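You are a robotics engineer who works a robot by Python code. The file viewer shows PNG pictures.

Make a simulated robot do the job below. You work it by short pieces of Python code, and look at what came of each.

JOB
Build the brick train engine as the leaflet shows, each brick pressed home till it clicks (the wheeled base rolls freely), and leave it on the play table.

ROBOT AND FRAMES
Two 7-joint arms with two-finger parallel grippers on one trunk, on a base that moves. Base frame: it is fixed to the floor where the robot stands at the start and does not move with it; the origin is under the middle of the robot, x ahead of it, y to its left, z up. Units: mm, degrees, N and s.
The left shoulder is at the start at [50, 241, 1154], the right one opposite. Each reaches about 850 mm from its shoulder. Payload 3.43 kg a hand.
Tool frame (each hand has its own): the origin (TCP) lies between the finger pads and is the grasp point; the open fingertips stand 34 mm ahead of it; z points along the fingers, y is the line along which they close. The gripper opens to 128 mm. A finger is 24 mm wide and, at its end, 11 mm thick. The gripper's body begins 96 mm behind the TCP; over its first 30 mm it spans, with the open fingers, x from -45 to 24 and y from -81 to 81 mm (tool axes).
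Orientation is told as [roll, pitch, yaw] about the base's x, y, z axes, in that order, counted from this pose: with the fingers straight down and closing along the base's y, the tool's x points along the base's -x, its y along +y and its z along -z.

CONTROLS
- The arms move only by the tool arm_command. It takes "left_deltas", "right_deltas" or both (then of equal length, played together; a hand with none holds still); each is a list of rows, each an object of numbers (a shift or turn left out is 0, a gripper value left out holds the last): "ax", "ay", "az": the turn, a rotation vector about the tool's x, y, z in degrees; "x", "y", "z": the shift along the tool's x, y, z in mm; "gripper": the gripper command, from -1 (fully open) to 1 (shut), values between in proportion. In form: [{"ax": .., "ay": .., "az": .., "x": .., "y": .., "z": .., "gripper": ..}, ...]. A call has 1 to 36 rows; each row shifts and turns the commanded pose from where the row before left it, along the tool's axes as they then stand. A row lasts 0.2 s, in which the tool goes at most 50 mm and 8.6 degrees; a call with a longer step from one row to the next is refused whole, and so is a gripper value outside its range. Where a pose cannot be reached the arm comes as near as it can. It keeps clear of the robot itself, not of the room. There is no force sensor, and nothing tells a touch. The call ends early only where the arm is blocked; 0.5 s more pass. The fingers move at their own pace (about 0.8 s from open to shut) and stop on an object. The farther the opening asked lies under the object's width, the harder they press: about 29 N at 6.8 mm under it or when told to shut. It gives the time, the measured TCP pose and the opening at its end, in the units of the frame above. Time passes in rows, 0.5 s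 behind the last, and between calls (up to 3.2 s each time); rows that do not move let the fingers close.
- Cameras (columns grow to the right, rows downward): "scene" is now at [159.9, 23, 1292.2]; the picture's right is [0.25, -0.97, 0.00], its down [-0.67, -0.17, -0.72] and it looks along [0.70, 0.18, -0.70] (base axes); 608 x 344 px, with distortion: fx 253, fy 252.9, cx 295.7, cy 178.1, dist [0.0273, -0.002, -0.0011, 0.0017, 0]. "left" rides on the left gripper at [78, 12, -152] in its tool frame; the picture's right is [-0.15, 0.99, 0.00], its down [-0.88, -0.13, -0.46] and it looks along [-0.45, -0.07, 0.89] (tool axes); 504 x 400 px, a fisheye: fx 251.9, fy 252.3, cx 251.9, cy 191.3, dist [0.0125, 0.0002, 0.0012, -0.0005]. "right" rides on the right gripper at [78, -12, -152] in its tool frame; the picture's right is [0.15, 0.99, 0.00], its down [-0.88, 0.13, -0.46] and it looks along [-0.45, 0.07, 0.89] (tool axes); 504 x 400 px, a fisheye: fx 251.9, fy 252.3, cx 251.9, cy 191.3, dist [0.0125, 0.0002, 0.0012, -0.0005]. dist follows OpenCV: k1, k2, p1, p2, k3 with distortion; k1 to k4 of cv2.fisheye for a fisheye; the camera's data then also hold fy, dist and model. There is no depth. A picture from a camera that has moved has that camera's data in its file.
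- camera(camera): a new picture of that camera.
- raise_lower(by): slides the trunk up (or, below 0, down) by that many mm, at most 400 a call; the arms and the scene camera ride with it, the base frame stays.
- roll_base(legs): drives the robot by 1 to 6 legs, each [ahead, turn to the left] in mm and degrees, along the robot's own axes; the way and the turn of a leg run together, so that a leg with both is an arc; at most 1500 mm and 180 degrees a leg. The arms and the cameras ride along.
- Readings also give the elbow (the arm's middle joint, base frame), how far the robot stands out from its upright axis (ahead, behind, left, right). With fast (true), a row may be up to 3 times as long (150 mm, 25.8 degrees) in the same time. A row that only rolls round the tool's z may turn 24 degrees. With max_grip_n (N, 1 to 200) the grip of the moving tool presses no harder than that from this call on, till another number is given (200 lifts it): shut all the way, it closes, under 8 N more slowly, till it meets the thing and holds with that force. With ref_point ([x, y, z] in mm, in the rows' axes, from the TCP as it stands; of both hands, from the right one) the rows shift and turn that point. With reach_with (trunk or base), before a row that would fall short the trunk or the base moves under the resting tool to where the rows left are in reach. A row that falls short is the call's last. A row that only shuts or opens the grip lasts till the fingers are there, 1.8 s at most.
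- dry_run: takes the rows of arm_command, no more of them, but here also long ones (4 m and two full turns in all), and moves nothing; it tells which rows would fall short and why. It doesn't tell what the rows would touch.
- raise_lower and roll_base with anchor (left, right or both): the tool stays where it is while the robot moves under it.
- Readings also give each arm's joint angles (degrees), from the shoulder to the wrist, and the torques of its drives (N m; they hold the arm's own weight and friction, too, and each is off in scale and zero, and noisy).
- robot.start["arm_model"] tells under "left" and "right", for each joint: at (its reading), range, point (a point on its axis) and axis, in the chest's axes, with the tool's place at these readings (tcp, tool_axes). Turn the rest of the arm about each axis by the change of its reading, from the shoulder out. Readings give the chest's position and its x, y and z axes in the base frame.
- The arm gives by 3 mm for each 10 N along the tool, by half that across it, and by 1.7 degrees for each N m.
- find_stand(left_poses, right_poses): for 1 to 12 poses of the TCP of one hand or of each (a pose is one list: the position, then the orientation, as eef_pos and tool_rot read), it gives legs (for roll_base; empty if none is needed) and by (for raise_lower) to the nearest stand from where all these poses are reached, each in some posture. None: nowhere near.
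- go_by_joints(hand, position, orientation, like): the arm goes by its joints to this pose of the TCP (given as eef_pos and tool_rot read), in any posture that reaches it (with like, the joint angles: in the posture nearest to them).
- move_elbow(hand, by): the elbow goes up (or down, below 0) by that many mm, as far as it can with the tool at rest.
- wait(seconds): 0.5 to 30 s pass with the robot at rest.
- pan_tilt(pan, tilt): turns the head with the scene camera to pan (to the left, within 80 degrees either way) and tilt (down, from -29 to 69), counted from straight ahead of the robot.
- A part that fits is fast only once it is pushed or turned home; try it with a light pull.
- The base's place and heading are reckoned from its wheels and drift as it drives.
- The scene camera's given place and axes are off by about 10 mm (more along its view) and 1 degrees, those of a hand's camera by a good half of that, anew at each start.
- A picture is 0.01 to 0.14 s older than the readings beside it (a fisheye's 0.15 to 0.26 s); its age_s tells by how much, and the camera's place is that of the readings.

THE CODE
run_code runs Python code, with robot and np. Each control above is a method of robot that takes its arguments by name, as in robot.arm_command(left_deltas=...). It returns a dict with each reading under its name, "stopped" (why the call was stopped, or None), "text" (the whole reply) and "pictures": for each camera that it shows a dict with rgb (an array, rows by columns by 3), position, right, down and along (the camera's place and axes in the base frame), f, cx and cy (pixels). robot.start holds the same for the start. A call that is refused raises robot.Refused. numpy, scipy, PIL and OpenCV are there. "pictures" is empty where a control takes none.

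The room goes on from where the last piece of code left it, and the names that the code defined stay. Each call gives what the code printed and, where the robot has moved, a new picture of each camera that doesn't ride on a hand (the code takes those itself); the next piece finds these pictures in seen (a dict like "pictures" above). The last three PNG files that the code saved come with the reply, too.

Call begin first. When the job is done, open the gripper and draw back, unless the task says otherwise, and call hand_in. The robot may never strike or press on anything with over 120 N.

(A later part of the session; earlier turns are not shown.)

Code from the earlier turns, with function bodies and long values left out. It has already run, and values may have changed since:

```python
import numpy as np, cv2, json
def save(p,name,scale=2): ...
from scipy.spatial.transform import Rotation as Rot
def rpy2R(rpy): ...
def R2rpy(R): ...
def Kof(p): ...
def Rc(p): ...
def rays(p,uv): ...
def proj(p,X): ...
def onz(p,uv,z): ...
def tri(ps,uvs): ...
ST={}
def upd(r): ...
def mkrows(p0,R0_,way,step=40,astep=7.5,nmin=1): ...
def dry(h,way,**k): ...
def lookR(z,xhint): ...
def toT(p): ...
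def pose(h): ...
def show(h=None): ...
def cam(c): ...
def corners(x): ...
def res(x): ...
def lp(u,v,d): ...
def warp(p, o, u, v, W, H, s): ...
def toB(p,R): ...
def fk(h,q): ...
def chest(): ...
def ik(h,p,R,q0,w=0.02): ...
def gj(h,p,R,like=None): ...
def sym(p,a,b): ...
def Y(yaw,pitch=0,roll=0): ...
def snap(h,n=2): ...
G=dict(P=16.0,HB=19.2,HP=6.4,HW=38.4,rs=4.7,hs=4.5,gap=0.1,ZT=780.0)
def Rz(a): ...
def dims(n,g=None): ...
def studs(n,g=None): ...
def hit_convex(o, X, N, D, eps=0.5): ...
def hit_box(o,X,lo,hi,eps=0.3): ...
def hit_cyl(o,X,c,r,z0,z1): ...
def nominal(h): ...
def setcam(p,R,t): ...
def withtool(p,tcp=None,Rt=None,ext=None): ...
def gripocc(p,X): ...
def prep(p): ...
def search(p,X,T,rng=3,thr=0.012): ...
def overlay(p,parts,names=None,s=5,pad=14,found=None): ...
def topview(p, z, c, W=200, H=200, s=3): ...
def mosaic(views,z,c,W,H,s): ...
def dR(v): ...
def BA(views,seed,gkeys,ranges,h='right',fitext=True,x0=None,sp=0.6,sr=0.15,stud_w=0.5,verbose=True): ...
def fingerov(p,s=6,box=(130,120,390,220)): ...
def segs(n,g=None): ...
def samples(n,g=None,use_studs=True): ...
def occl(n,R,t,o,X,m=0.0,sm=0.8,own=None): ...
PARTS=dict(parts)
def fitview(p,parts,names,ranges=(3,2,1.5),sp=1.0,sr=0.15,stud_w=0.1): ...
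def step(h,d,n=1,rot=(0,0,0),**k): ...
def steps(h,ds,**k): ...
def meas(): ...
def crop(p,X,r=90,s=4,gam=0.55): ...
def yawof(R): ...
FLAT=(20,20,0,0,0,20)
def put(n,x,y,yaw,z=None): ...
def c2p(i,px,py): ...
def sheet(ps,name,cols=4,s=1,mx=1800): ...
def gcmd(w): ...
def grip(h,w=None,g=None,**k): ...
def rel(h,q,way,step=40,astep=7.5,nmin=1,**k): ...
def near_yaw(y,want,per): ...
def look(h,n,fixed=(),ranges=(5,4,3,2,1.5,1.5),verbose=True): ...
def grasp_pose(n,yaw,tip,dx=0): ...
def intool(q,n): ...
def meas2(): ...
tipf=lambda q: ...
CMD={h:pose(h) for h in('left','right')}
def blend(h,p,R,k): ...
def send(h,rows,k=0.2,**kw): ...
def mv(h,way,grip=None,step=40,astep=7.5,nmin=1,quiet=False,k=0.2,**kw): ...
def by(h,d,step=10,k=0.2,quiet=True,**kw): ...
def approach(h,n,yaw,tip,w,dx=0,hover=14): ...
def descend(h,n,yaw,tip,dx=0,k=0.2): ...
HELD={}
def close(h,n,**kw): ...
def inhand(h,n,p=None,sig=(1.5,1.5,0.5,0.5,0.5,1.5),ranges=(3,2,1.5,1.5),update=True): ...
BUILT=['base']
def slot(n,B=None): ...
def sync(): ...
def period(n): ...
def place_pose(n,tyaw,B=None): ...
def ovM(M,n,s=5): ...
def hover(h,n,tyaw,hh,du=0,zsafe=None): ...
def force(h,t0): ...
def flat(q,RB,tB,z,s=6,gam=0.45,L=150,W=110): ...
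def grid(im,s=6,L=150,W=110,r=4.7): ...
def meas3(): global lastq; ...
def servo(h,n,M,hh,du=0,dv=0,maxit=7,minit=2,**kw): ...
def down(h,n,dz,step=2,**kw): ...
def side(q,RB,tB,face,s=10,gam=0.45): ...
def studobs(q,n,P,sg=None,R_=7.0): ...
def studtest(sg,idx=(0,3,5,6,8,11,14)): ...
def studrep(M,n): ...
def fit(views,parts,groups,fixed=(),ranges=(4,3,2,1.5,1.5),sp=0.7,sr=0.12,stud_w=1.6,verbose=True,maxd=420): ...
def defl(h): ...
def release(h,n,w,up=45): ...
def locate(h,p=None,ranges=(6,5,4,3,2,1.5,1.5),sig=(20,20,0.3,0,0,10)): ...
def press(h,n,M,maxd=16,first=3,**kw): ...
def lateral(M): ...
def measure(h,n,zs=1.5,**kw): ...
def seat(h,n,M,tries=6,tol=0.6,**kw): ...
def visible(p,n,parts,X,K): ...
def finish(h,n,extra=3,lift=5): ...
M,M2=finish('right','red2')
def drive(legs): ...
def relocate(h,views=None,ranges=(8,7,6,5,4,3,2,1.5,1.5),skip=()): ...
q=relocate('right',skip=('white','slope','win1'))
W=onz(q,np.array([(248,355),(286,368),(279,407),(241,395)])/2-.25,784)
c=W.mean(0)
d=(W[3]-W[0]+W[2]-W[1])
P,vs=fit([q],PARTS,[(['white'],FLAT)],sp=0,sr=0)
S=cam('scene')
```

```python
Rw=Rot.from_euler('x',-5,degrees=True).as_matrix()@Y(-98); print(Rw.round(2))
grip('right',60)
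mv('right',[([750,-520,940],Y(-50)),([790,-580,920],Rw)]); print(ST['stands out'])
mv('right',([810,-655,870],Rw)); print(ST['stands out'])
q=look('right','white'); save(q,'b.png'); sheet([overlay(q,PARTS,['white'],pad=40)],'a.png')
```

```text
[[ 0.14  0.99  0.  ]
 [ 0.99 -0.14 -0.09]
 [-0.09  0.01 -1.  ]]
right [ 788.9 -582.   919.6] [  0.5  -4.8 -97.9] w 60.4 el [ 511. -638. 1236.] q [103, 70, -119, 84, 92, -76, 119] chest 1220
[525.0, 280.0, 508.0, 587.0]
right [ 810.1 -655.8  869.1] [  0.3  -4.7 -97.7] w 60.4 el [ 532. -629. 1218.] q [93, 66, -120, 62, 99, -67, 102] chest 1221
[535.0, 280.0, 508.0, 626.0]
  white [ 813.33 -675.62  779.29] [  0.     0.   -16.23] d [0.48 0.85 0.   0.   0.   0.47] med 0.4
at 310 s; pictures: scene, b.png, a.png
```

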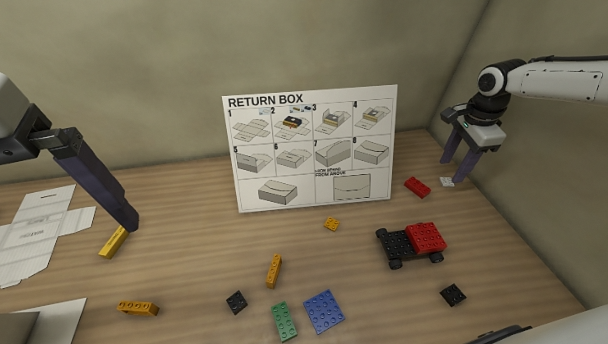

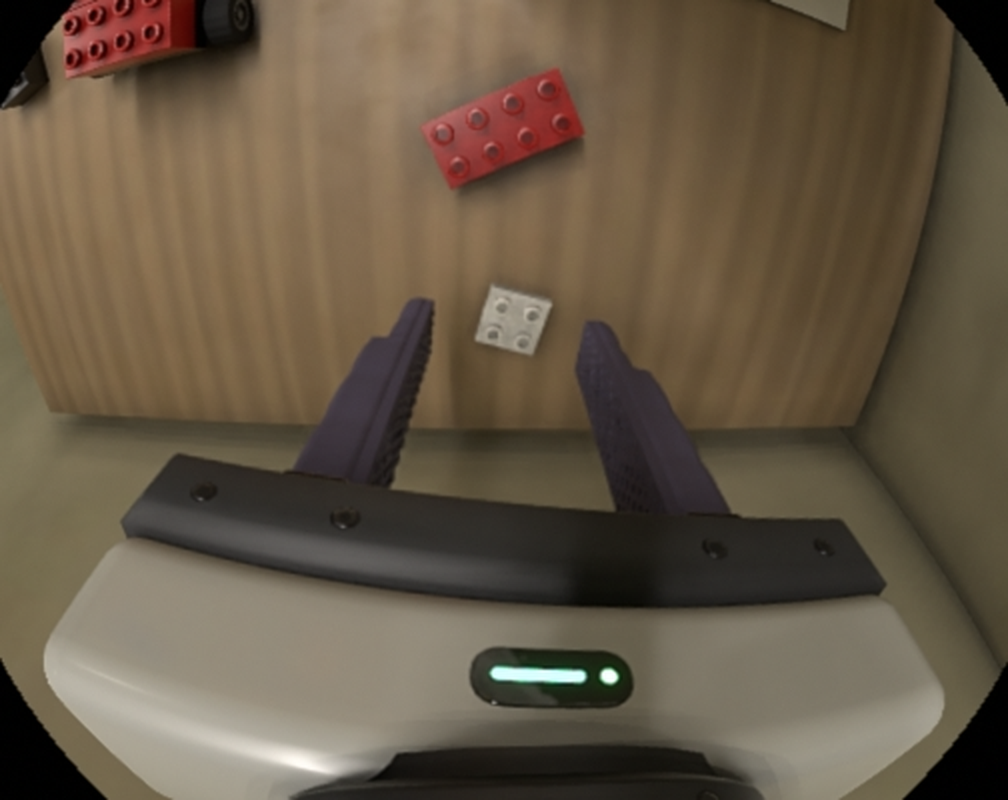

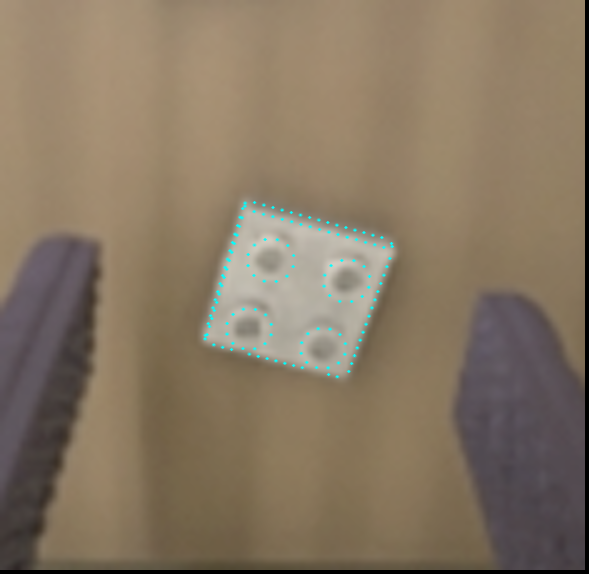

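```python
Rw=Rot.from_euler('x',-5,degrees=True).as_matrix()@Y(-101)
t=PARTS['white'][1]; g=t+[0,2,2.0]-34*Rw[:,2]
mv('right',[(g+[0,0,25],Rw),(g+[0,0,4],Rw)],step=12); q=look('right','white'); print(intool(q,'white')[1].round(1),ST['stands out'])
t=PARTS['white'][1]; g=t+[0,2,2.0]-34*Rw[:,2]
mv('right',(g,Rw),step=2,k=0); print(defl('right').round(1))
q=close('right','white'); a=overlay(q,PARTS,['white'],pad=40)
by('right',(0,8,40)); q=inhand('right','white'); sheet([a,overlay(q,PARTS,['white'],pad=40)],'a.png')
```

```text
right [ 813.  -670.3  818.7] [   0.9   -4.9 -100.8] w 60.4 el [ 545. -616. 1189.] q [84, 62, -118, 54, 103, -62, 100] chest 1213
  white [ 813.41 -676.12  779.29] [  0.     0.   -16.01] d [ 0.08 -0.5   0.    0.    0.    0.23] med 0.56
[-2.2  0.8 39.6] [536.0, 280.0, 507.0, 641.0]
right [ 813.5 -672.9  815.5] [   0.7   -4.8 -100.7] w 60.7 el [ 550. -614. 1186.] q [83, 61, -118, 52, 104, -62, 99] chest 1213
[ 0.1 -1.7  0.3]
  white [ 813.17 -677.16  779.29] [  0.     0.   -10.42] d [-0.24 -1.05  0.    0.    0.    5.59] med 0.74
width 30.9 held [-1.59 -0.45 36.32] [ 4.91  0.82 90.88]
in hand [-1.76 -0.4  36.32] [ 4.91  0.82 90.84] w 30.9
at 316 s; pictures: scene, a.png
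```

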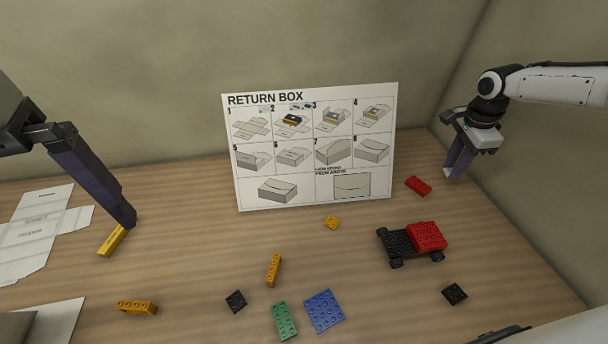

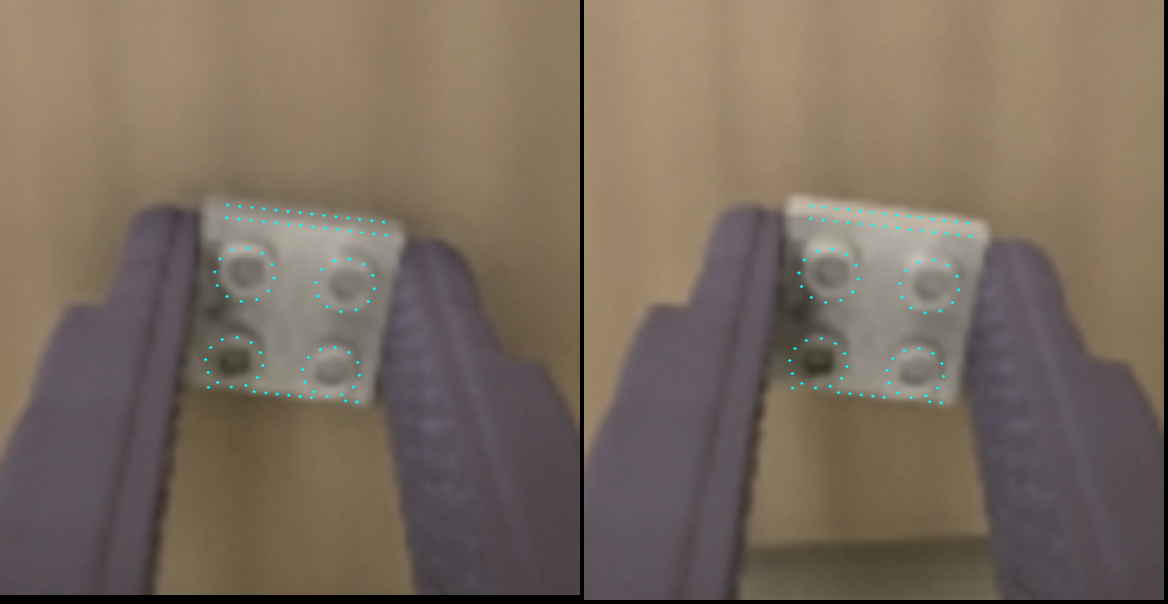

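```python
Rp=Rz(10)@Rw
mv('right',[([800,-640,905],Rw),([755,-500,905],Rw),([720,-380,905],Rp),([655,-280,870],Rp)]); print(ST['stands out'])
def setdown(h,n,xy,Rt,w,up=40):
    Rl,tl=HELD[n]; g=np.array([*xy,G['ZT']])-Rt@tl
    mv(h,[(g+[0,0,15],Rt),(g+[0,0,3],Rt)],step=15,quiet=True); mv(h,(g+[0,0,-0.3],Rt),step=2,k=0,quiet=True); print('defl',defl(h).round(1))
    grip(h,w); put(n,*xy,yawof(Rt@Rl)); by(h,(0,0,up),step=15); return look(h,n)
q=setdown('right','white',(655,-280),Rp,55); sheet([overlay(q,PARTS,['white'],pad=40)],'a.png')
```

```text
right [ 653.7 -280.1  870.7] [  0.9  -5.1 -91. ] w 30.9 el [ 585. -556. 1126.] q [66, 46, -84, 120, 68, -93, 172] chest 1216
[433.0, 280.0, 508.0, 513.0]
defl [-0.5  0.8  0.3]
  white [ 654.67 -279.02  779.29] [ 0.    0.   -1.36] d [-0.33  0.98  0.    0.    0.   -1.17] med 0.34
at 324 s; pictures: scene, a.png
```

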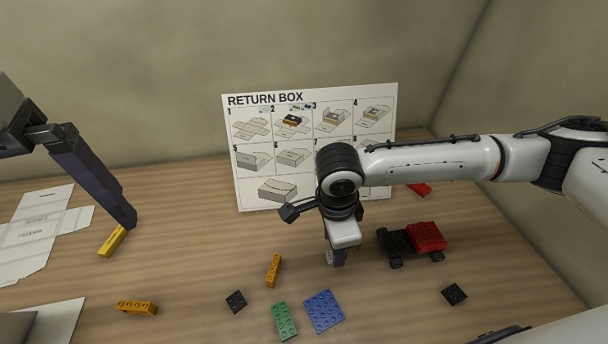

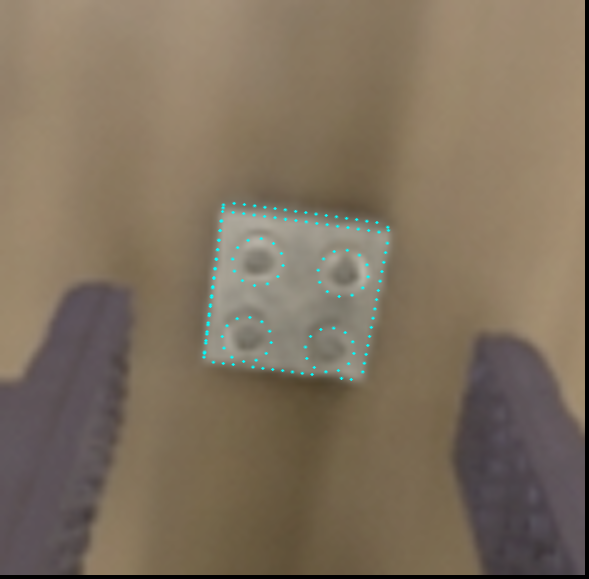

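```python
mv('right',[([670,-300,905],Y(-60)),([740,-380,905],Y(0))])
upd(robot.move_elbow(hand='right',by=110)); CMD['right']=pose('right'); show('right')
mv('right',[([770,-500,905],Y(24)),([790,-575,905],Y(24))])
q=approach('right','red3',24,7,58); print(ST['stands out'])
q=descend('right','red3',24,7)
q=close('right','red3'); a=overlay(q,PARTS,['red3'],pad=30)
by('right',(0,0,40)); q=inhand('right','red3'); sheet([a,overlay(q,PARTS,['red3'],pad=30)],'a.png')
```

```text
right [ 738.8 -380.7  903.1] [0.5 0.  0.1] w 54.6 el [ 548. -614. 1169.] q [74, 61, -84, 107, 81, -85, 54] chest 1211
right [ 738.9 -381.2  903.2] [ 0.3 -0.1  0. ] w 54.6 el [ 568. -588. 1278.] q [113, 54, -135, 107, 97, -62, 54] chest 1213
right [ 790.9 -571.7  907.9] [-0.4  0.2 24.1] w 54.6 el [ 512. -641. 1235.] q [105, 70, -124, 82, 98, -72, -6] chest 1214
right [ 806.  -576.6  851.5] [-0.1  0.2 23.7] w 57.5 el [ 539. -621. 1217.] q [95, 64, -122, 73, 101, -64, -10] chest 1214
  red3 [ 808.02 -578.66  779.29] [ 0.    0.   23.73] d [ 1.79 -1.51  0.    0.    0.    0.08] med 0.16
[519.0, 280.0, 507.0, 577.0]
  red3 [ 808.36 -577.02  779.29] [ 0.    0.   23.84] d [0.35 1.64 0.   0.   0.   0.11] med 0.2
in tool [-0.19  0.65 41.1 ] tool [ 808.5 -577.5  820.4] [-0.19  0.21 23.7 ] brick yaw 23.84 cmd [ 808.2 -578.4  820.3]
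  red3 [ 808.56 -577.65  779.29] [ 0.    0.   23.28] d [ 0.2  -0.63  0.    0.    0.   -0.56] med 0.14
width 30.6 held [-5.000e-02 -1.000e-02  4.141e+01] [ 0.2  -0.11 -0.42]
in hand [-1.200e-01 -4.000e-02  4.141e+01] [ 0.08 -0.12 -0.39] w 30.6
at 339 s; pictures: scene, a.png
```

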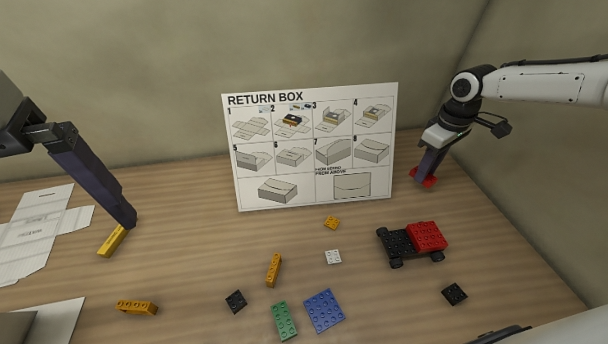

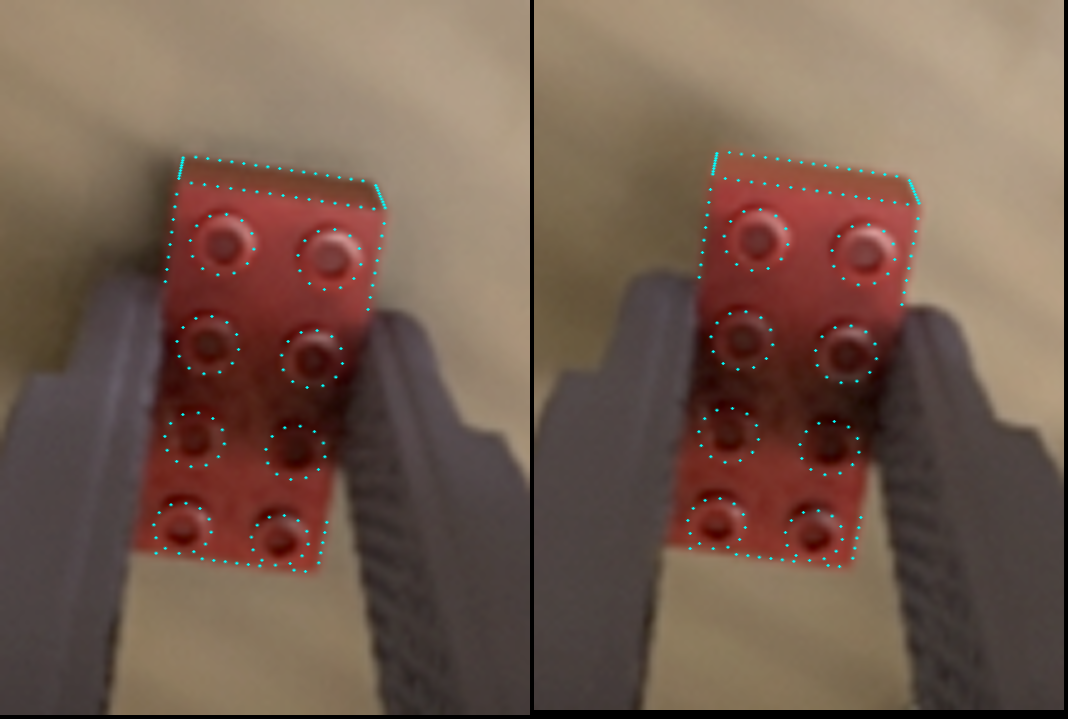

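```python
mv('right',[([790,-570,930],Y(24)),([760,-480,930],Y(0)),([730,-390,930],Y(-20))])
drive([[-270,0],[0,30],[205,0],[0,-33]])
mv('left',([400,330,1130],Y(5)))
mv('right',([640,-380,930],Y(-92.5)))
del PARTS['red3']
p=snap('right'); P0=dict(PARTS)
sheet([overlay(withtool(p),PARTS,s=3)],'a.png')
```

```text
right [ 729.9 -387.8  933.5] [  0.2   0.1 -20.2] w 30.6 el [ 548. -613. 1249.] q [105, 62, -117, 110, 92, -74, 75] chest 1214
None [ 154.2  -57.  1215.3] 5.5 [477.0, 280.0, 508.0, 574.0]
left [ 509.   147.6 1128.9] [ 0.  -0.1  5.5] w 127.8 el [ 365.  410. 1329.] q [120, 45, -96, 115, 116, -95, 70] chest 1215
right [ 606.6 -326.   933.4] [ -0.2   0.1 -23.2] w 30.6 el [ 415. -542. 1245.] q [105, 61, -117, 110, 92, -75, 75] chest 1215
left [ 398.5  330.2 1128.6] [-0.2  0.   4.8] w 127.8 el [ 184.  496. 1233.] q [123, 87, -90, 129, 114, -114, 46] chest 1215
right [ 640.5 -379.4  930.5] [  0.2  -0.  -92.5] w 30.6 el [ 403. -546. 1244.] q [103, 64, -116, 100, 93, -75, 132] chest 1217
at 352 s; pictures: scene, a.png
```

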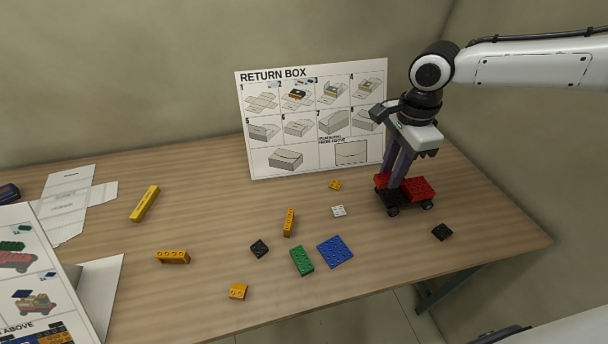

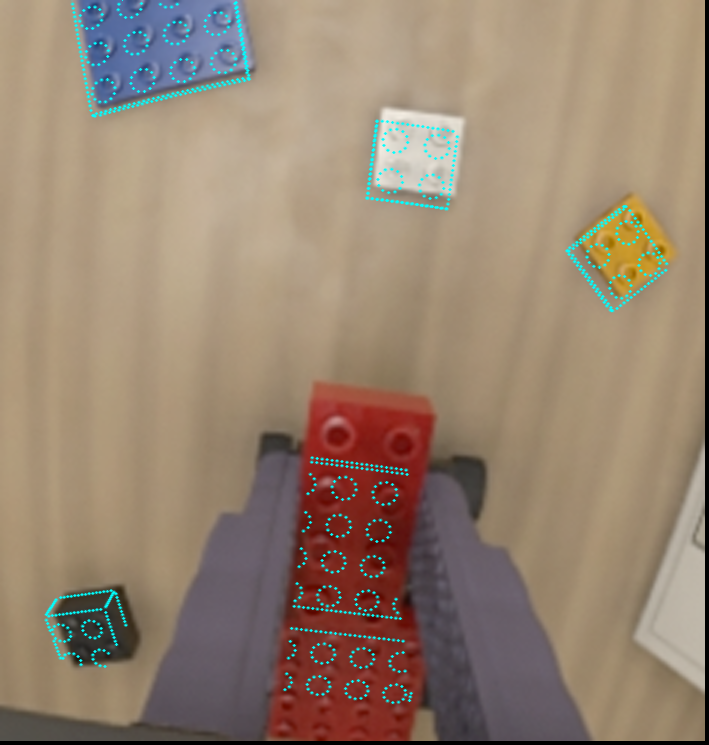

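```python
def relocate(h,held=None,views=None,ranges=(8,7,6,5,4,3,2,1.5,1.5),skip=()):
    p=views or [snap(h)]; names=[n for n in PARTS if n not in skip and n!=held]; P0=dict(PARTS)
    if held: P0[held]=(p[0]['Rt']@HELD[held][0],p[0]['tcp']+p[0]['Rt']@HELD[held][1])
    P,vs=fit(p,P0,[(names,(15,15,0,0,0,2))],ranges=ranges); print(fit.med)
    D=P[names[0]][0]@PARTS[names[0]][0].T; sh=P[names[0]][1]-D@PARTS[names[0]][1]
    for n in PARTS: PARTS[n]=(D@PARTS[n][0],D@PARTS[n][1]+sh)
    sync(); return vs[0]
q=relocate('right','red3',[p],skip=('slope','win1','base','red1','red2'))
mv('right',[([645,-410,920],Y(0))])
hover('right','red3',87,28,du=2.5,zsafe=905)
M=measure('right','red3',ranges=(6,5,4,3,2,1.5,1.5)); sheet([ovM(M,'red3')],'a.png')
```

```text
blue [ 551.62 -222.3   779.29] [ 0.    0.   14.82] d [1.49 3.94 0.   0.   0.   0.72] med 0.14
{'blue': 0.14, 'oplate': 0.21, 'blk2': 0.21, 'white': 0.21}
right [ 646.1 -410.8  920.2] [0.  0.1 0.2] w 30.6 el [ 396. -554. 1236.] q [102, 66, -116, 96, 93, -74, 34] chest 1217
right [ 650.4 -421.8  879.6] [-0.1  0.2 88.7] w 30.6 el [ 403. -551. 1221.] q [96, 65, -116, 92, 92, -69, -57] chest 1215
err u,v,z [ 3.66 -0.33 26.31] yaw 0.17 lean [-0.01  0.  ] | slip [ 0.06 -0.04 -0.11] base [ 649.2 -457.5  805.9] 88.28 | tcp-cmd [-0.2 -0.1 -0.7]
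at 359 s; pictures: scene, a.png
```

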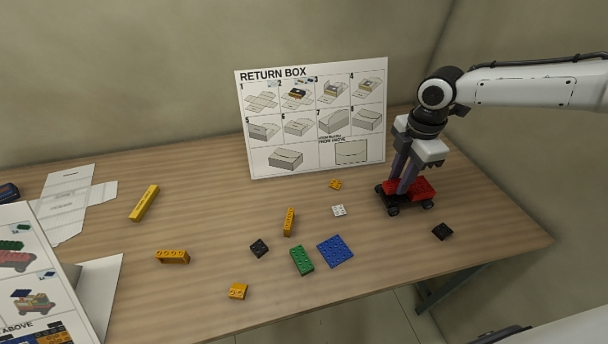

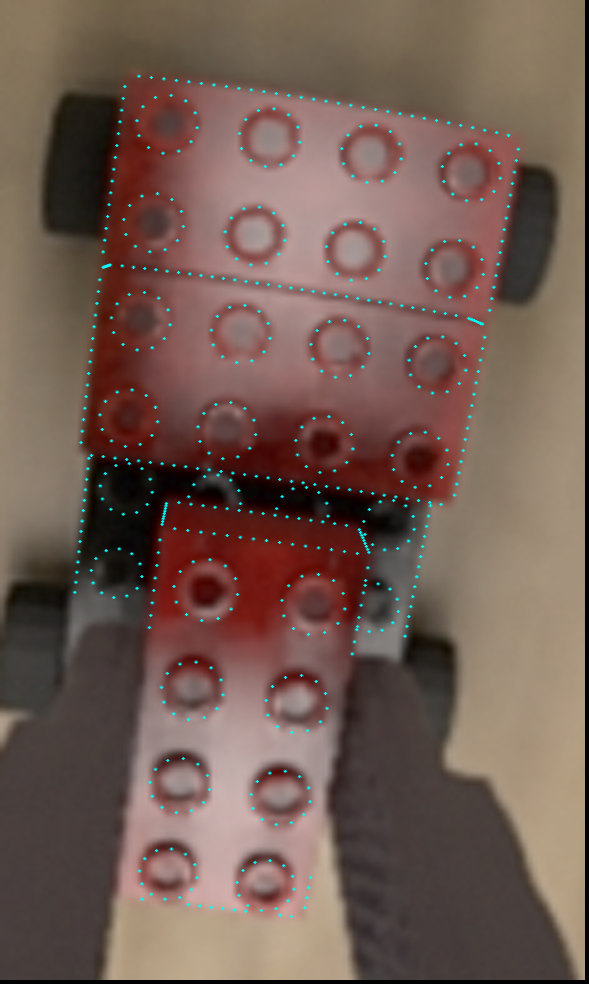

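```python
def visible(p,n,parts,X,K):
    v=~gripocc(p,X)
    for m,(R,t) in parts.items():
        if m!=n and np.linalg.norm(t-parts[n][1])>200: continue
        if m==n: v&=~occl(m,R,t,p['position'],X,own=(K==1))
        else:
            v&=~occl(m,R,t,p['position'],X,m=-0.15)
            a,b,H=dims(m); Xl=(X-t)@R
            if abs(t[2]-parts[n][1][2])<5.5 and 'base' not in(m,n): v&=~((np.abs(Xl[:,0])<a+2)&(np.abs(Xl[:,1])<b+2)&(Xl[:,2]<H+3.3)&(K!=1))
    return v
M=servo('right','red3',M,7,du=2.5,maxit=1)
M=servo('right','red3',M,6,du=0.1,minit=1)
M,ok=seat('right','red3',M); print(ok)
if ok: M=press('right','red3',M)
sheet([ovM(M,'red3')],'a.png')
```

```text
err u,v,z [2.34 0.13 6.63] yaw 0.09 lean [-0.03  0.01] | slip [ 0.12  0.04 -0.12] base [ 650.3 -458.1  807.1] 88.16 | tcp-cmd [ 1.  -0.9  0.1]
err u,v,z [0.32 0.52 6.51] yaw 0.07 lean [-0.05  0.01] | slip [-0.03  0.01 -0.09] base [ 649.3 -456.5  805.6] 88.22 | tcp-cmd [-0.6  0.9 -0.8]
err u,v,z [ 0.16 -1.2   6.62] yaw 0.01 lean [-0.05  0.12] | slip [-0.03  0.01 -0.09] base [ 649.7 -456.3  805.7] 88.37 | tcp-cmd [ 0.6  1.2 -0.3]
err u,v,z [-0.38  0.05  6.47] yaw 0.09 lean [0.03 0.01] | slip [-0.04 -0.01 -0.08] base [ 649.4 -457.8  806.3] 88.26 | tcp-cmd [ 0.3 -0.5  0.4]
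err u,v,z [-0.01 -0.18  2.83] yaw -0.24 lean [0.08 0.01] | slip [-0.1   0.06 -0.06] base [ 649.6 -457.2  805.3] 88.37 | tcp-cmd [0.7 0.4 0.5]
err u,v,z [ 0.01 -0.19  2.59] yaw -0.28 lean [0.08 0.01] | slip [-0.12  0.06 -0.07] base [ 649.6 -457.   805.4] 88.41 | tcp-cmd [0.7 0.6 1.3]
err u,v,z [-0.   -0.19  2.66] yaw -0.26 lean [0.07 0.01] | slip [-0.11  0.07 -0.06] base [ 650.  -456.5  806.6] 88.4 | tcp-cmd [1.1 1.1 3.6]
  contact: lateral [-0.43 -0.25] defl 3.6
True
err u,v,z [ 0.03 -0.16  2.55] yaw -0.23 lean [-0.02  0.11] | slip [-0.11  0.08 -0.07] base [ 650.  -456.6  806.5] 88.35 | tcp-cmd [1.1 1.  6.4]
err u,v,z [ 0.02 -0.18  2.31] yaw -0.23 lean [-0.03  0.11] | slip [-0.11  0.08 -0.07] base [ 650.  -456.3  806.6] 88.35 | tcp-cmd [1.1 1.3 8.2]
      F [ 2.9 -0.1 -9.9]
err u,v,z [ 0.05 -0.24 -0.01] yaw -0.27 lean [-0.01 -0.08] | slip [-0.12  0.06 -0.06] base [ 651.2 -456.8  806. ] 88.37 | tcp-cmd [2.4 0.8 7.3]
      F [ 3.  -0.4 -8.1]
home
at 370 s; pictures: scene, a.png
```

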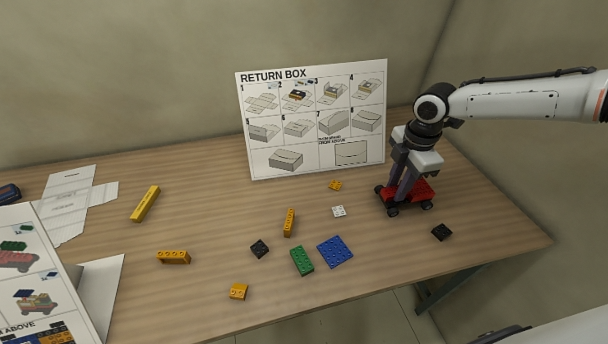

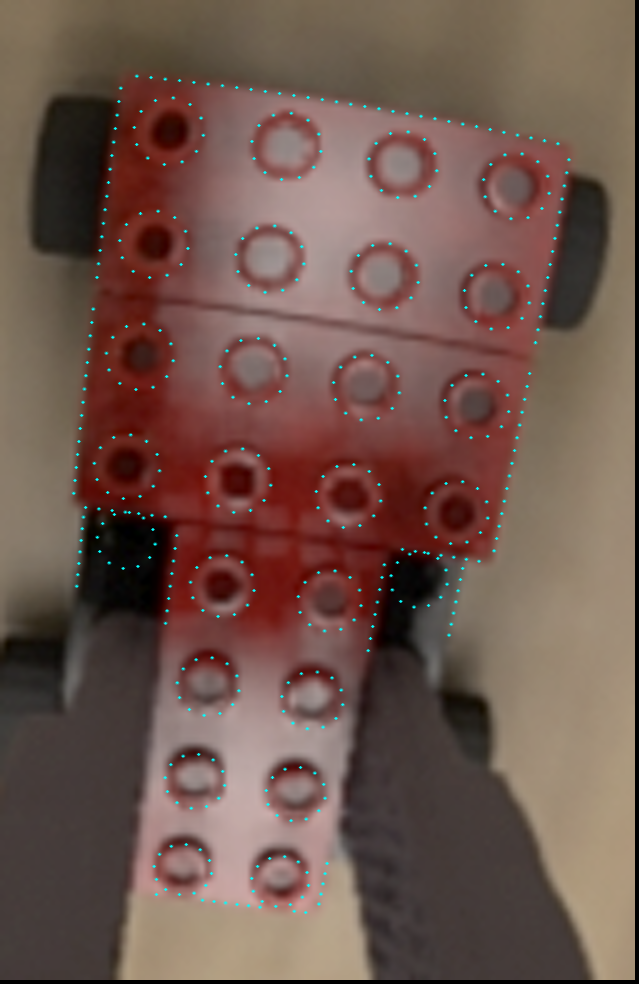

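```python
def done(h,n,w,**kw):
    M,M2=finish(h,n,**kw)
    if M2['P']['base'][1][2]-M['P']['base'][1][2]>2.5 and M2['e'][2]<1.0:
        release(h,n,w); q,P=locate(h); return overlay(q,P,BUILT,s=4)
    raise RuntimeError('pull test not passed')
def pick(h,n,yaw,tip,w,dx=0,lift=40,hover=14,k=0.2,**kw):
    q=approach(h,n,yaw,tip,w,dx,hover); 
    if fit.med[n]>0.7: sheet([overlay(q,PARTS,[n],pad=40)],'err.png'); raise RuntimeError('bad fit')
    q=descend(h,n,yaw,tip,dx,k=k)
    q=close(h,n,**kw); a=overlay(q,PARTS,[n],pad=30)
    by(h,(0,0,lift),step=15); q=inhand(h,n); return [a,overlay(q,PARTS,[n],pad=30)]
a=done('right','red3',50)
by('right',(0,0,20))
b=pick('right','green',12,7,52); sheet([a]+b,'a.png')
```

```text
err u,v,z [ 0.05 -0.22 -0.68] yaw -0.24 lean [0.08 0.01] | slip [-0.13  0.05 -0.06] base [ 649.4 -456.2  806.3] 88.35 | tcp-cmd [ 0.6  1.4 10. ]
err u,v,z [ 0.07 -0.24 -0.6 ] yaw -0.27 lean [-0.02  0.01] | slip [-0.13  0.04 -0.06] base [ 648.6 -458.5  806.5] 88.47 | tcp-cmd [-0.4 -0.9  0.2]
err u,v,z [ 0.39 -0.3   0.19] yaw -0.21 lean [-0.84  0.22] | slip [-0.19  0.07 -0.08] base [ 651.  -458.1  809.7] 88.51 | tcp-cmd [ 2.1 -0.3 -1.2]
PULL TEST: base rose 3.2 gap change 0.8
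err u,v,z [ 0.1  -0.22 -0.51] yaw -0.26 lean [-0.01  0.02] | slip [-0.14  0.03 -0.06] base [ 649.3 -457.1  806.2] 88.56 | tcp-cmd [0.3 0.5 0. ]
  base [ 650.18 -457.19  805.14] [ 0.    0.   88.32] d [ 0.93 -0.05  0.14  0.    0.   -0.24] med 0.33
right [ 548.5 -137.   851. ] [ 0.   0.  11.9] w 51.6 el [ 516. -408. 1217.] q [91, 31, -116, 111, 81, -66, 76] chest 1217
  green [ 547.54 -139.05  779.29] [ 0.    0.   11.88] d [ 0.83 -0.46  0.    0.    0.   -0.02] med 0.17
  green [ 545.49 -139.95  779.29] [ 0.    0.   11.95] d [-2.06 -0.9   0.    0.    0.    0.07] med 0.21
in tool [ 0.6  -0.16 40.65] tool [ 546.  -139.7  819.9] [ 0.   -0.11 11.9 ] brick yaw 11.95 cmd [ 547.3 -139.2  820.2]
  green [ 545.48 -139.74  779.29] [ 0.    0.   11.96] d [-0.01  0.21  0.    0.    0.    0.01] med 0.18
width 30.6 held [ 0.56  0.05 40.73] [-0.    0.11  0.06]
in hand [5.400e-01 3.000e-02 4.084e+01] [-0.08  0.15  0.01] w 30.6
at 388 s; pictures: scene, a.png
```

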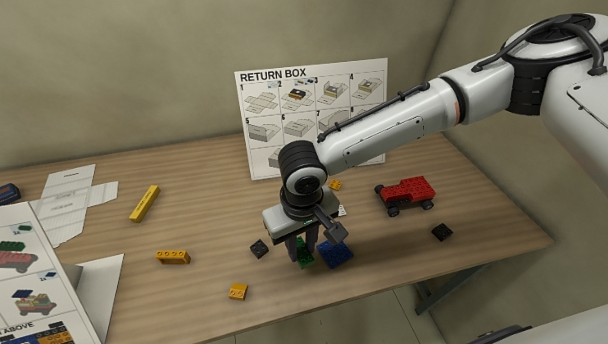

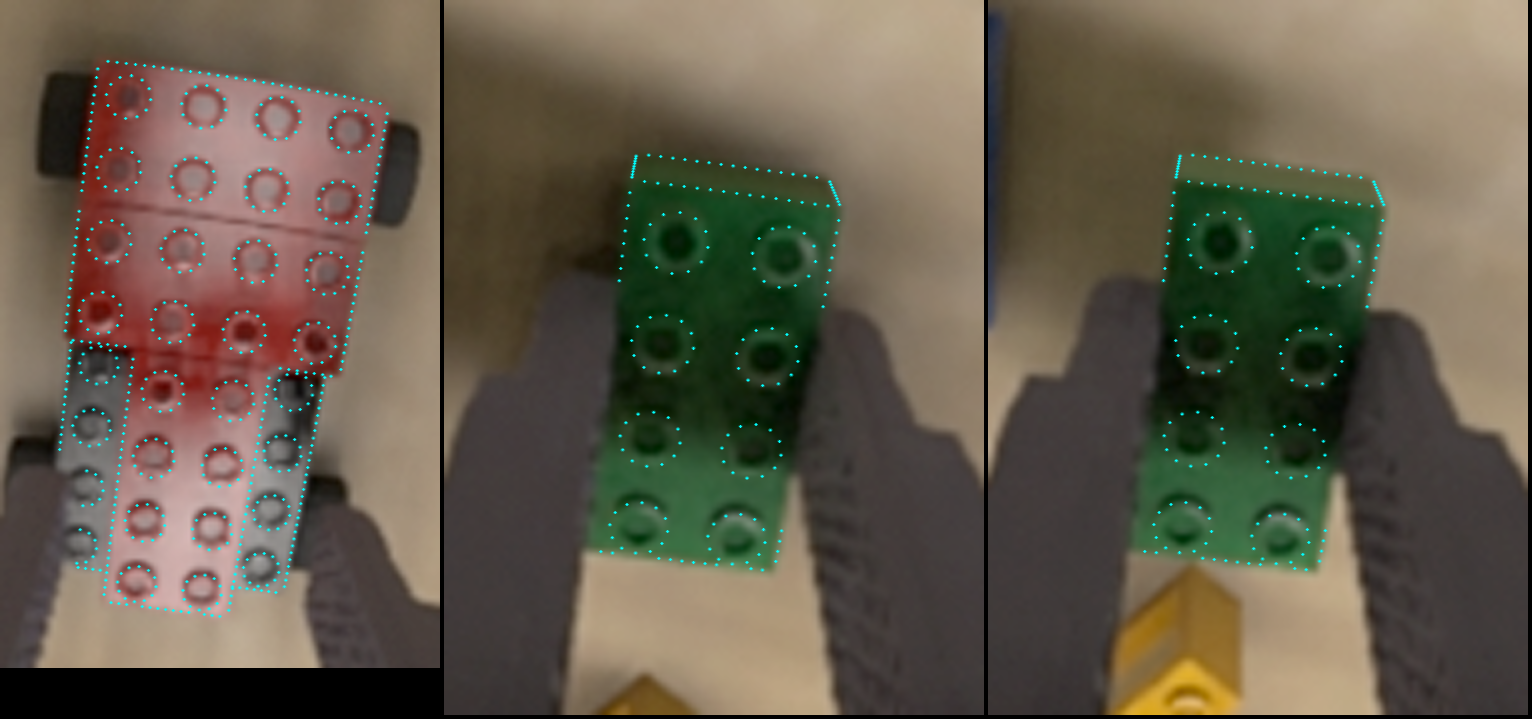

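```python
ZB=805.6
def place(h,n,tyaw=87,du=0,dv=0,hh=14,zsafe=None,**kw):
    g,Rt=place_pose(n,tyaw); g=g+PARTS['base'][0]@np.array([du,dv,0]); p0=CMD[h][0]; zs=zsafe or g[2]+hh+22
    mv(h,[([*p0[:2],max(zs,p0[2])],None),([*g[:2],max(zs,p0[2])],Rt),(g+[0,0,hh],Rt)])
    M=measure(h,n,ranges=(6,5,4,3,2,1.5,1.5),**kw); print(fit.med)
    if np.median(list(fit.med.values()))>0.5 or np.abs(M['e'][:2]-[du,dv]).max()>5: sheet([ovM(M,n)],'err.png'); raise RuntimeError('check fit')
    if du or dv: M=servo(h,n,M,7,du=du,dv=dv,maxit=1,**kw)
    M=servo(h,n,M,6,du=0.05*np.sign(du),minit=1,**kw)
    M,ok=seat(h,n,M,**kw); print('seated',ok); return M,ok
M,ok=place('right','green')
if ok: M=press('right','green',M)
sheet([ovM(M,'green')],'a.png')
```

```text
right [ 650.3 -426.6  885.8] [ 0.1 -0.2 88.4] w 30.6 el [ 397. -552. 1221.] q [96, 66, -116, 92, 92, -70, -58] chest 1217
err u,v,z [-1.23 -0.21 12.92] yaw 0.05 lean [-0.03 -0.02] | slip [ 0.08 -0.1  -0.13] base [ 649.4 -458.1  806.5] 88.49 | tcp-cmd [-0.6 -1.7  0.2]
{'base': 0.24, 'red1': 0.27, 'red2': 0.2, 'green': 0.32}
err u,v,z [ 0.47 -0.64  6.58] yaw -0.03 lean [-0.06 -0.02] | slip [ 0.12 -0.09 -0.12] base [ 649.9 -457.1  805.5] 88.56 | tcp-cmd [ 0.5 -0.2 -0.2]
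err u,v,z [ 0.48 -0.56  6.59] yaw 0.01 lean [-0.06 -0.02] | slip [ 0.08 -0.1  -0.12] base [ 650.  -457.1  805.6] 88.55 | tcp-cmd [0.8 0.5 0.2]
err u,v,z [-0.58 -0.3   6.67] yaw -0.02 lean [-0.06 -0.03] | slip [ 0.14 -0.08 -0.14] base [ 650.7 -457.3  805.6] 88.52 | tcp-cmd [ 1.5 -0.3  0.6]
err u,v,z [-0.11 -0.26  2.58] yaw -0.12 lean [-0.18 -0.03] | slip [ 0.17 -0.05 -0.15] base [ 650.1 -457.8  805.4] 88.58 | tcp-cmd [ 0.9 -0.5  1. ]
err u,v,z [-0.11 -0.32  2.5 ] yaw -0.11 lean [-0.19 -0.04] | slip [ 0.16 -0.08 -0.14] base [ 650.  -457.5  805.4] 88.6 | tcp-cmd [ 0.9 -0.1  1.9]
  contact: lateral [-0.61 -0.41] defl 1.9
err u,v,z [-0.13 -0.24  2.89] yaw -0.03 lean [-0.29 -0.03] | slip [ 0.18 -0.08 -0.14] base [ 649.5 -456.5  806.2] 88.51 | tcp-cmd [ 0.6  0.3 -0.8]
err u,v,z [-0.11 -0.19  2.47] yaw 0.02 lean [-0.19  0.06] | slip [ 0.17 -0.07 -0.13] base [ 648.7 -458.5  805.2] 88.38 | tcp-cmd [-0.2 -1.6 -0.7]
err u,v,z [-0.07 -0.2   2.41] yaw -0.01 lean [-0.19  0.16] | slip [ 0.14 -0.08 -0.13] base [ 650.4 -457.3  804.9] 88.39 | tcp-cmd [ 1.4 -0.4 -0. ]
err u,v,z [-0.09 -0.23  2.36] yaw 0.04 lean [-0.17  0.17] | slip [ 0.16 -0.09 -0.14] base [ 650.2 -456.8  804.9] 88.38 | tcp-cmd [1.3 0.1 1. ]
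err u,v,z [-0.07 -0.22  2.42] yaw 0.04 lean [-0.17  0.26] | slip [ 0.14 -0.1  -0.13] base [ 650.2 -457.2  804.8] 88.4 | tcp-cmd [ 1.2 -0.3  1.9]
  contact: lateral [-0.61 -0.3 ] defl 1.9
err u,v,z [-0.12 -0.21  2.91] yaw 0.06 lean [-0.3   0.06] | slip [ 0.18 -0.1  -0.13] base [ 648.9 -455.1  806.5] 88.28 | tcp-cmd [0.3 1.3 0.2]
err u,v,z [-0.09 -0.23  2.69] yaw 0.01 lean [-0.28 -0.03] | slip [ 0.17 -0.09 -0.14] base [ 648.9 -455.6  806.1] 88.28 | tcp-cmd [0.4 0.8 0.9]
err u,v,z [-0.11 -0.27  2.75] yaw -0.01 lean [-0.29 -0.03] | slip [ 0.16 -0.08 -0.14] base [ 648.9 -455.3  806.1] 88.31 | tcp-cmd [0.4 1.  1.9]
  contact: lateral [-0.5  -0.33] defl 1.9
seated True
err u,v,z [-0.1  -0.29  2.58] yaw -0.06 lean [-0.28  0.07] | slip [ 0.13 -0.07 -0.13] base [ 648.8 -456.   806. ] 88.35 | tcp-cmd [0.3 0.3 4.7]
err u,v,z [-0.08 -0.31  2.34] yaw -0.05 lean [-0.28 -0.03] | slip [ 0.13 -0.06 -0.13] base [ 648.7 -454.1  806.3] 88.34 | tcp-cmd [0.3 2.2 6.7]
      F [ 2.3 -0.1 -8.3]
err u,v,z [-0.1  -0.28  0.54] yaw -0.09 lean [-0.38  0.06] | slip [ 0.16 -0.05 -0.13] base [ 649.5 -454.5  805.1] 88.45 | tcp-cmd [0.9 1.8 5.7]
      F [ 2.8  0.  -9.7]
home
at 409 s; pictures: scene, a.png
```

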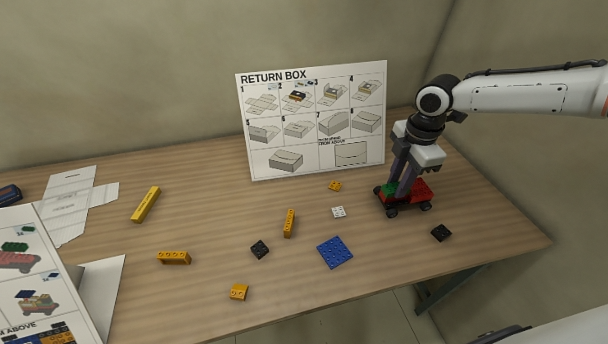

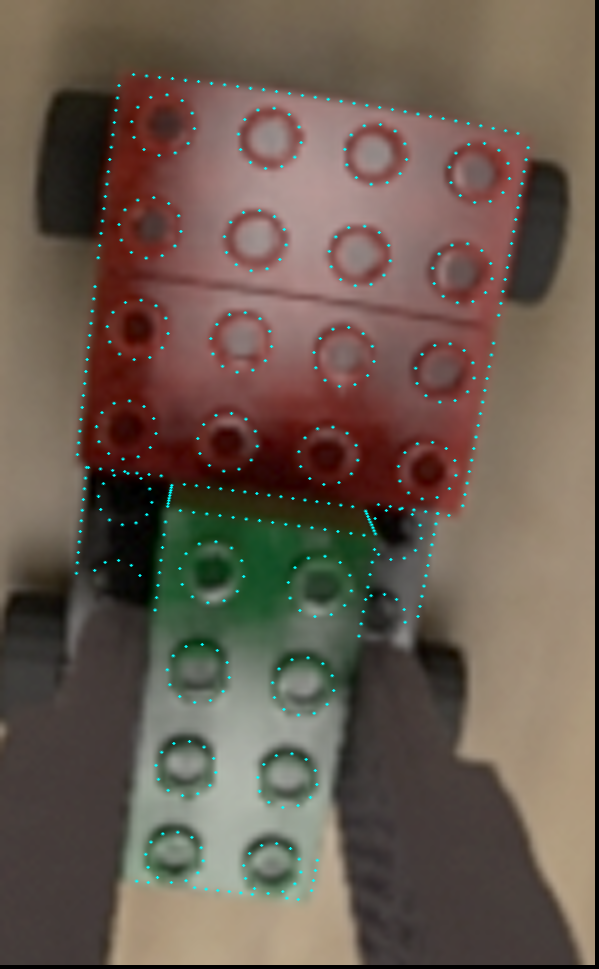

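```python
def lateral(M): return M['ew'][:2]
M=down('right','green',3)
a=done('right','green',50,lift=6)
by('right',(0,0,15))
b=pick('right','blk2',14,7,56); sheet([a]+b,'a.png')
```

```text
err u,v,z [-0.11 -0.33 -0.75] yaw -0.06 lean [-0.2  -0.03] | slip [ 0.15 -0.05 -0.14] base [ 650.4 -455.5  806. ] 88.53 | tcp-cmd [1.9 0.9 8.3]
err u,v,z [-0.12 -0.29 -1.  ] yaw -0.07 lean [0.1  0.17] | slip [ 0.15 -0.05 -0.13] base [ 649.2 -454.9  806.1] 88.32 | tcp-cmd [ 0.6  1.7 11.2]
err u,v,z [-0.09 -0.26 -0.56] yaw -0.04 lean [-0.01  0.17] | slip [ 0.14 -0.05 -0.13] base [ 650.2 -456.5  806.7] 88.38 | tcp-cmd [1.6 0.  1. ]
err u,v,z [-0.19 -0.43  0.43] yaw -0.19 lean [-1.24 -0.15] | slip [ 0.18 -0.06 -0.14] base [ 648.2 -457.2  810.5] 88.44 | tcp-cmd [-0.2 -0.6 -0.7]
PULL TEST: base rose 3.8 gap change 1.0
err u,v,z [-0.14 -0.3  -1.09] yaw -0.13 lean [0.01 0.06] | slip [ 0.17 -0.03 -0.14] base [ 648.5 -456.8  805.2] 88.34 | tcp-cmd [-0.  -0.3 -1. ]
  base [ 649.12 -456.57  805.6 ] [ 0.    0.   88.16] d [ 0.64  0.28  0.    0.    0.   -0.18] med 0.27
right [ 528.7 -493.8  851.2] [-0.1  0.1 14.1] w 56.5 el [ 275. -602. 1207.] q [89, 90, -113, 110, 81, -67, 13] chest 1213
  blk2 [ 529.92 -494.2   779.29] [ 0.    0.   14.11] d [ 1.04 -0.52  0.    0.    0.   -0.03] med 0.18
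  blk2 [ 529.82 -494.13  779.29] [ 0.    0.   14.53] d [-0.11  0.07  0.    0.    0.    0.43] med 0.18
in tool [ 0.94  0.15 41.24] tool [ 530.7 -494.   820.5] [-1.00e-01 -1.00e-02  1.42e+01] brick yaw 14.53 cmd [ 530.1 -494.2  820.4]
  blk2 [ 529.94 -494.15  779.29] [ 0.    0.   14.71] d [ 0.12 -0.02  0.    0.    0.    0.18] med 0.16
width 30.6 held [ 0.83  0.11 41.42] [0.1  0.   0.51]
in hand [ 0.83  0.12 41.43] [0.06 0.14 0.32] w 30.6
at 428 s; pictures: scene, a.png
```

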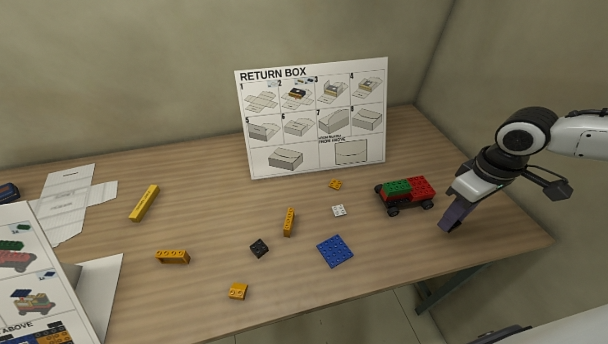

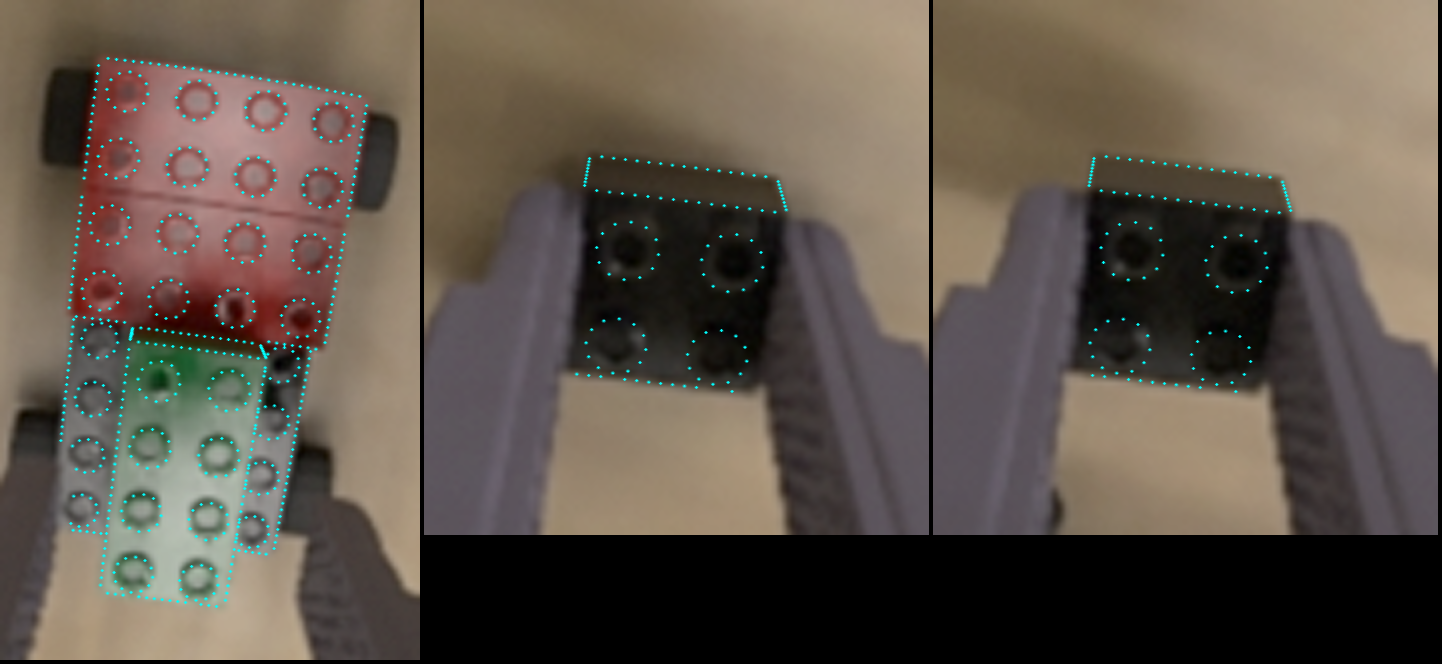

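```python
M,ok=place('right','blk2')
if ok: M=press('right','blk2',M,maxd=12,first=2)
sheet([ovM(M,'blk2')],'a.png')
```

```text
right [ 651.2 -406.8  906.2] [-0.3 -0.2 87.7] w 30.6 el [ 396. -552. 1215.] q [90, 66, -104, 94, 89, -76, -54] chest 1219
err u,v,z [ 0.18 -1.25 14.13] yaw -0.34 lean [-0.17  0.19] | slip [0.05 0.   0.03] base [ 648.3 -455.9  805.8] 88.19 | tcp-cmd [0.3 0.5 0.3]
{'base': 0.25, 'red1': 0.23, 'red2': 0.21, 'green': 0.44, 'blk2': 0.26}
err u,v,z [-0.26 -0.23  6.19] yaw 0.09 lean [-0.16  0.2 ] | slip [ 0.06 -0.04  0.02] base [ 648.7 -456.8  805.1] 88.09 | tcp-cmd [ 1.  -0.7 -0.2]
err u,v,z [-0.23 -0.13  2.18] yaw 0.17 lean [-0.16  0.39] | slip [-0.   -0.04  0.02] base [ 649.2 -456.5  805.6] 88.24 | tcp-cmd [ 1.  -0.3  1. ]
err u,v,z [0.48 0.08 1.54] yaw 0.0 lean [-0.17  0.28] | slip [ 0.03 -0.02  0.02] base [ 648.7 -457.5  805.8] 88.27 | tcp-cmd [ 0.4 -0.6  1.6]
  contact: lateral [0.48 0.08] defl 1.6
seated True
err u,v,z [0.45 0.11 1.49] yaw 0.07 lean [-0.17  0.38] | slip [ 0.04 -0.03  0.03] base [ 648.7 -456.7  805.7] 88.19 | tcp-cmd [0.4 0.2 3.5]
err u,v,z [ 0.46 -0.08  0.34] yaw 0.07 lean [-0.26  0.19] | slip [ 0.02 -0.05  0.03] base [ 648.5 -456.6  805.4] 88.24 | tcp-cmd [0.5 0.1 4. ]
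      F [ 0.5 -0.3 -4. ]
err u,v,z [ 0.47  0.01 -1.57] yaw 0.1 lean [-0.17  0.2 ] | slip [ 0.02 -0.05  0.03] base [ 649.5 -455.8  805.1] 88.21 | tcp-cmd [1.4 1.  3.8]
      F [ 1.6 -0.4 -5.7]
err u,v,z [ 0.45 -0.04 -1.46] yaw 0.06 lean [-0.17  0.18] | slip [ 0.03 -0.06  0.03] base [ 649.5 -455.8  805. ] 88.24 | tcp-cmd [1.4 1.  5.8]
      F [ 2.9 -0.1 -9.5]
home
at 440 s; pictures: scene, a.png
```

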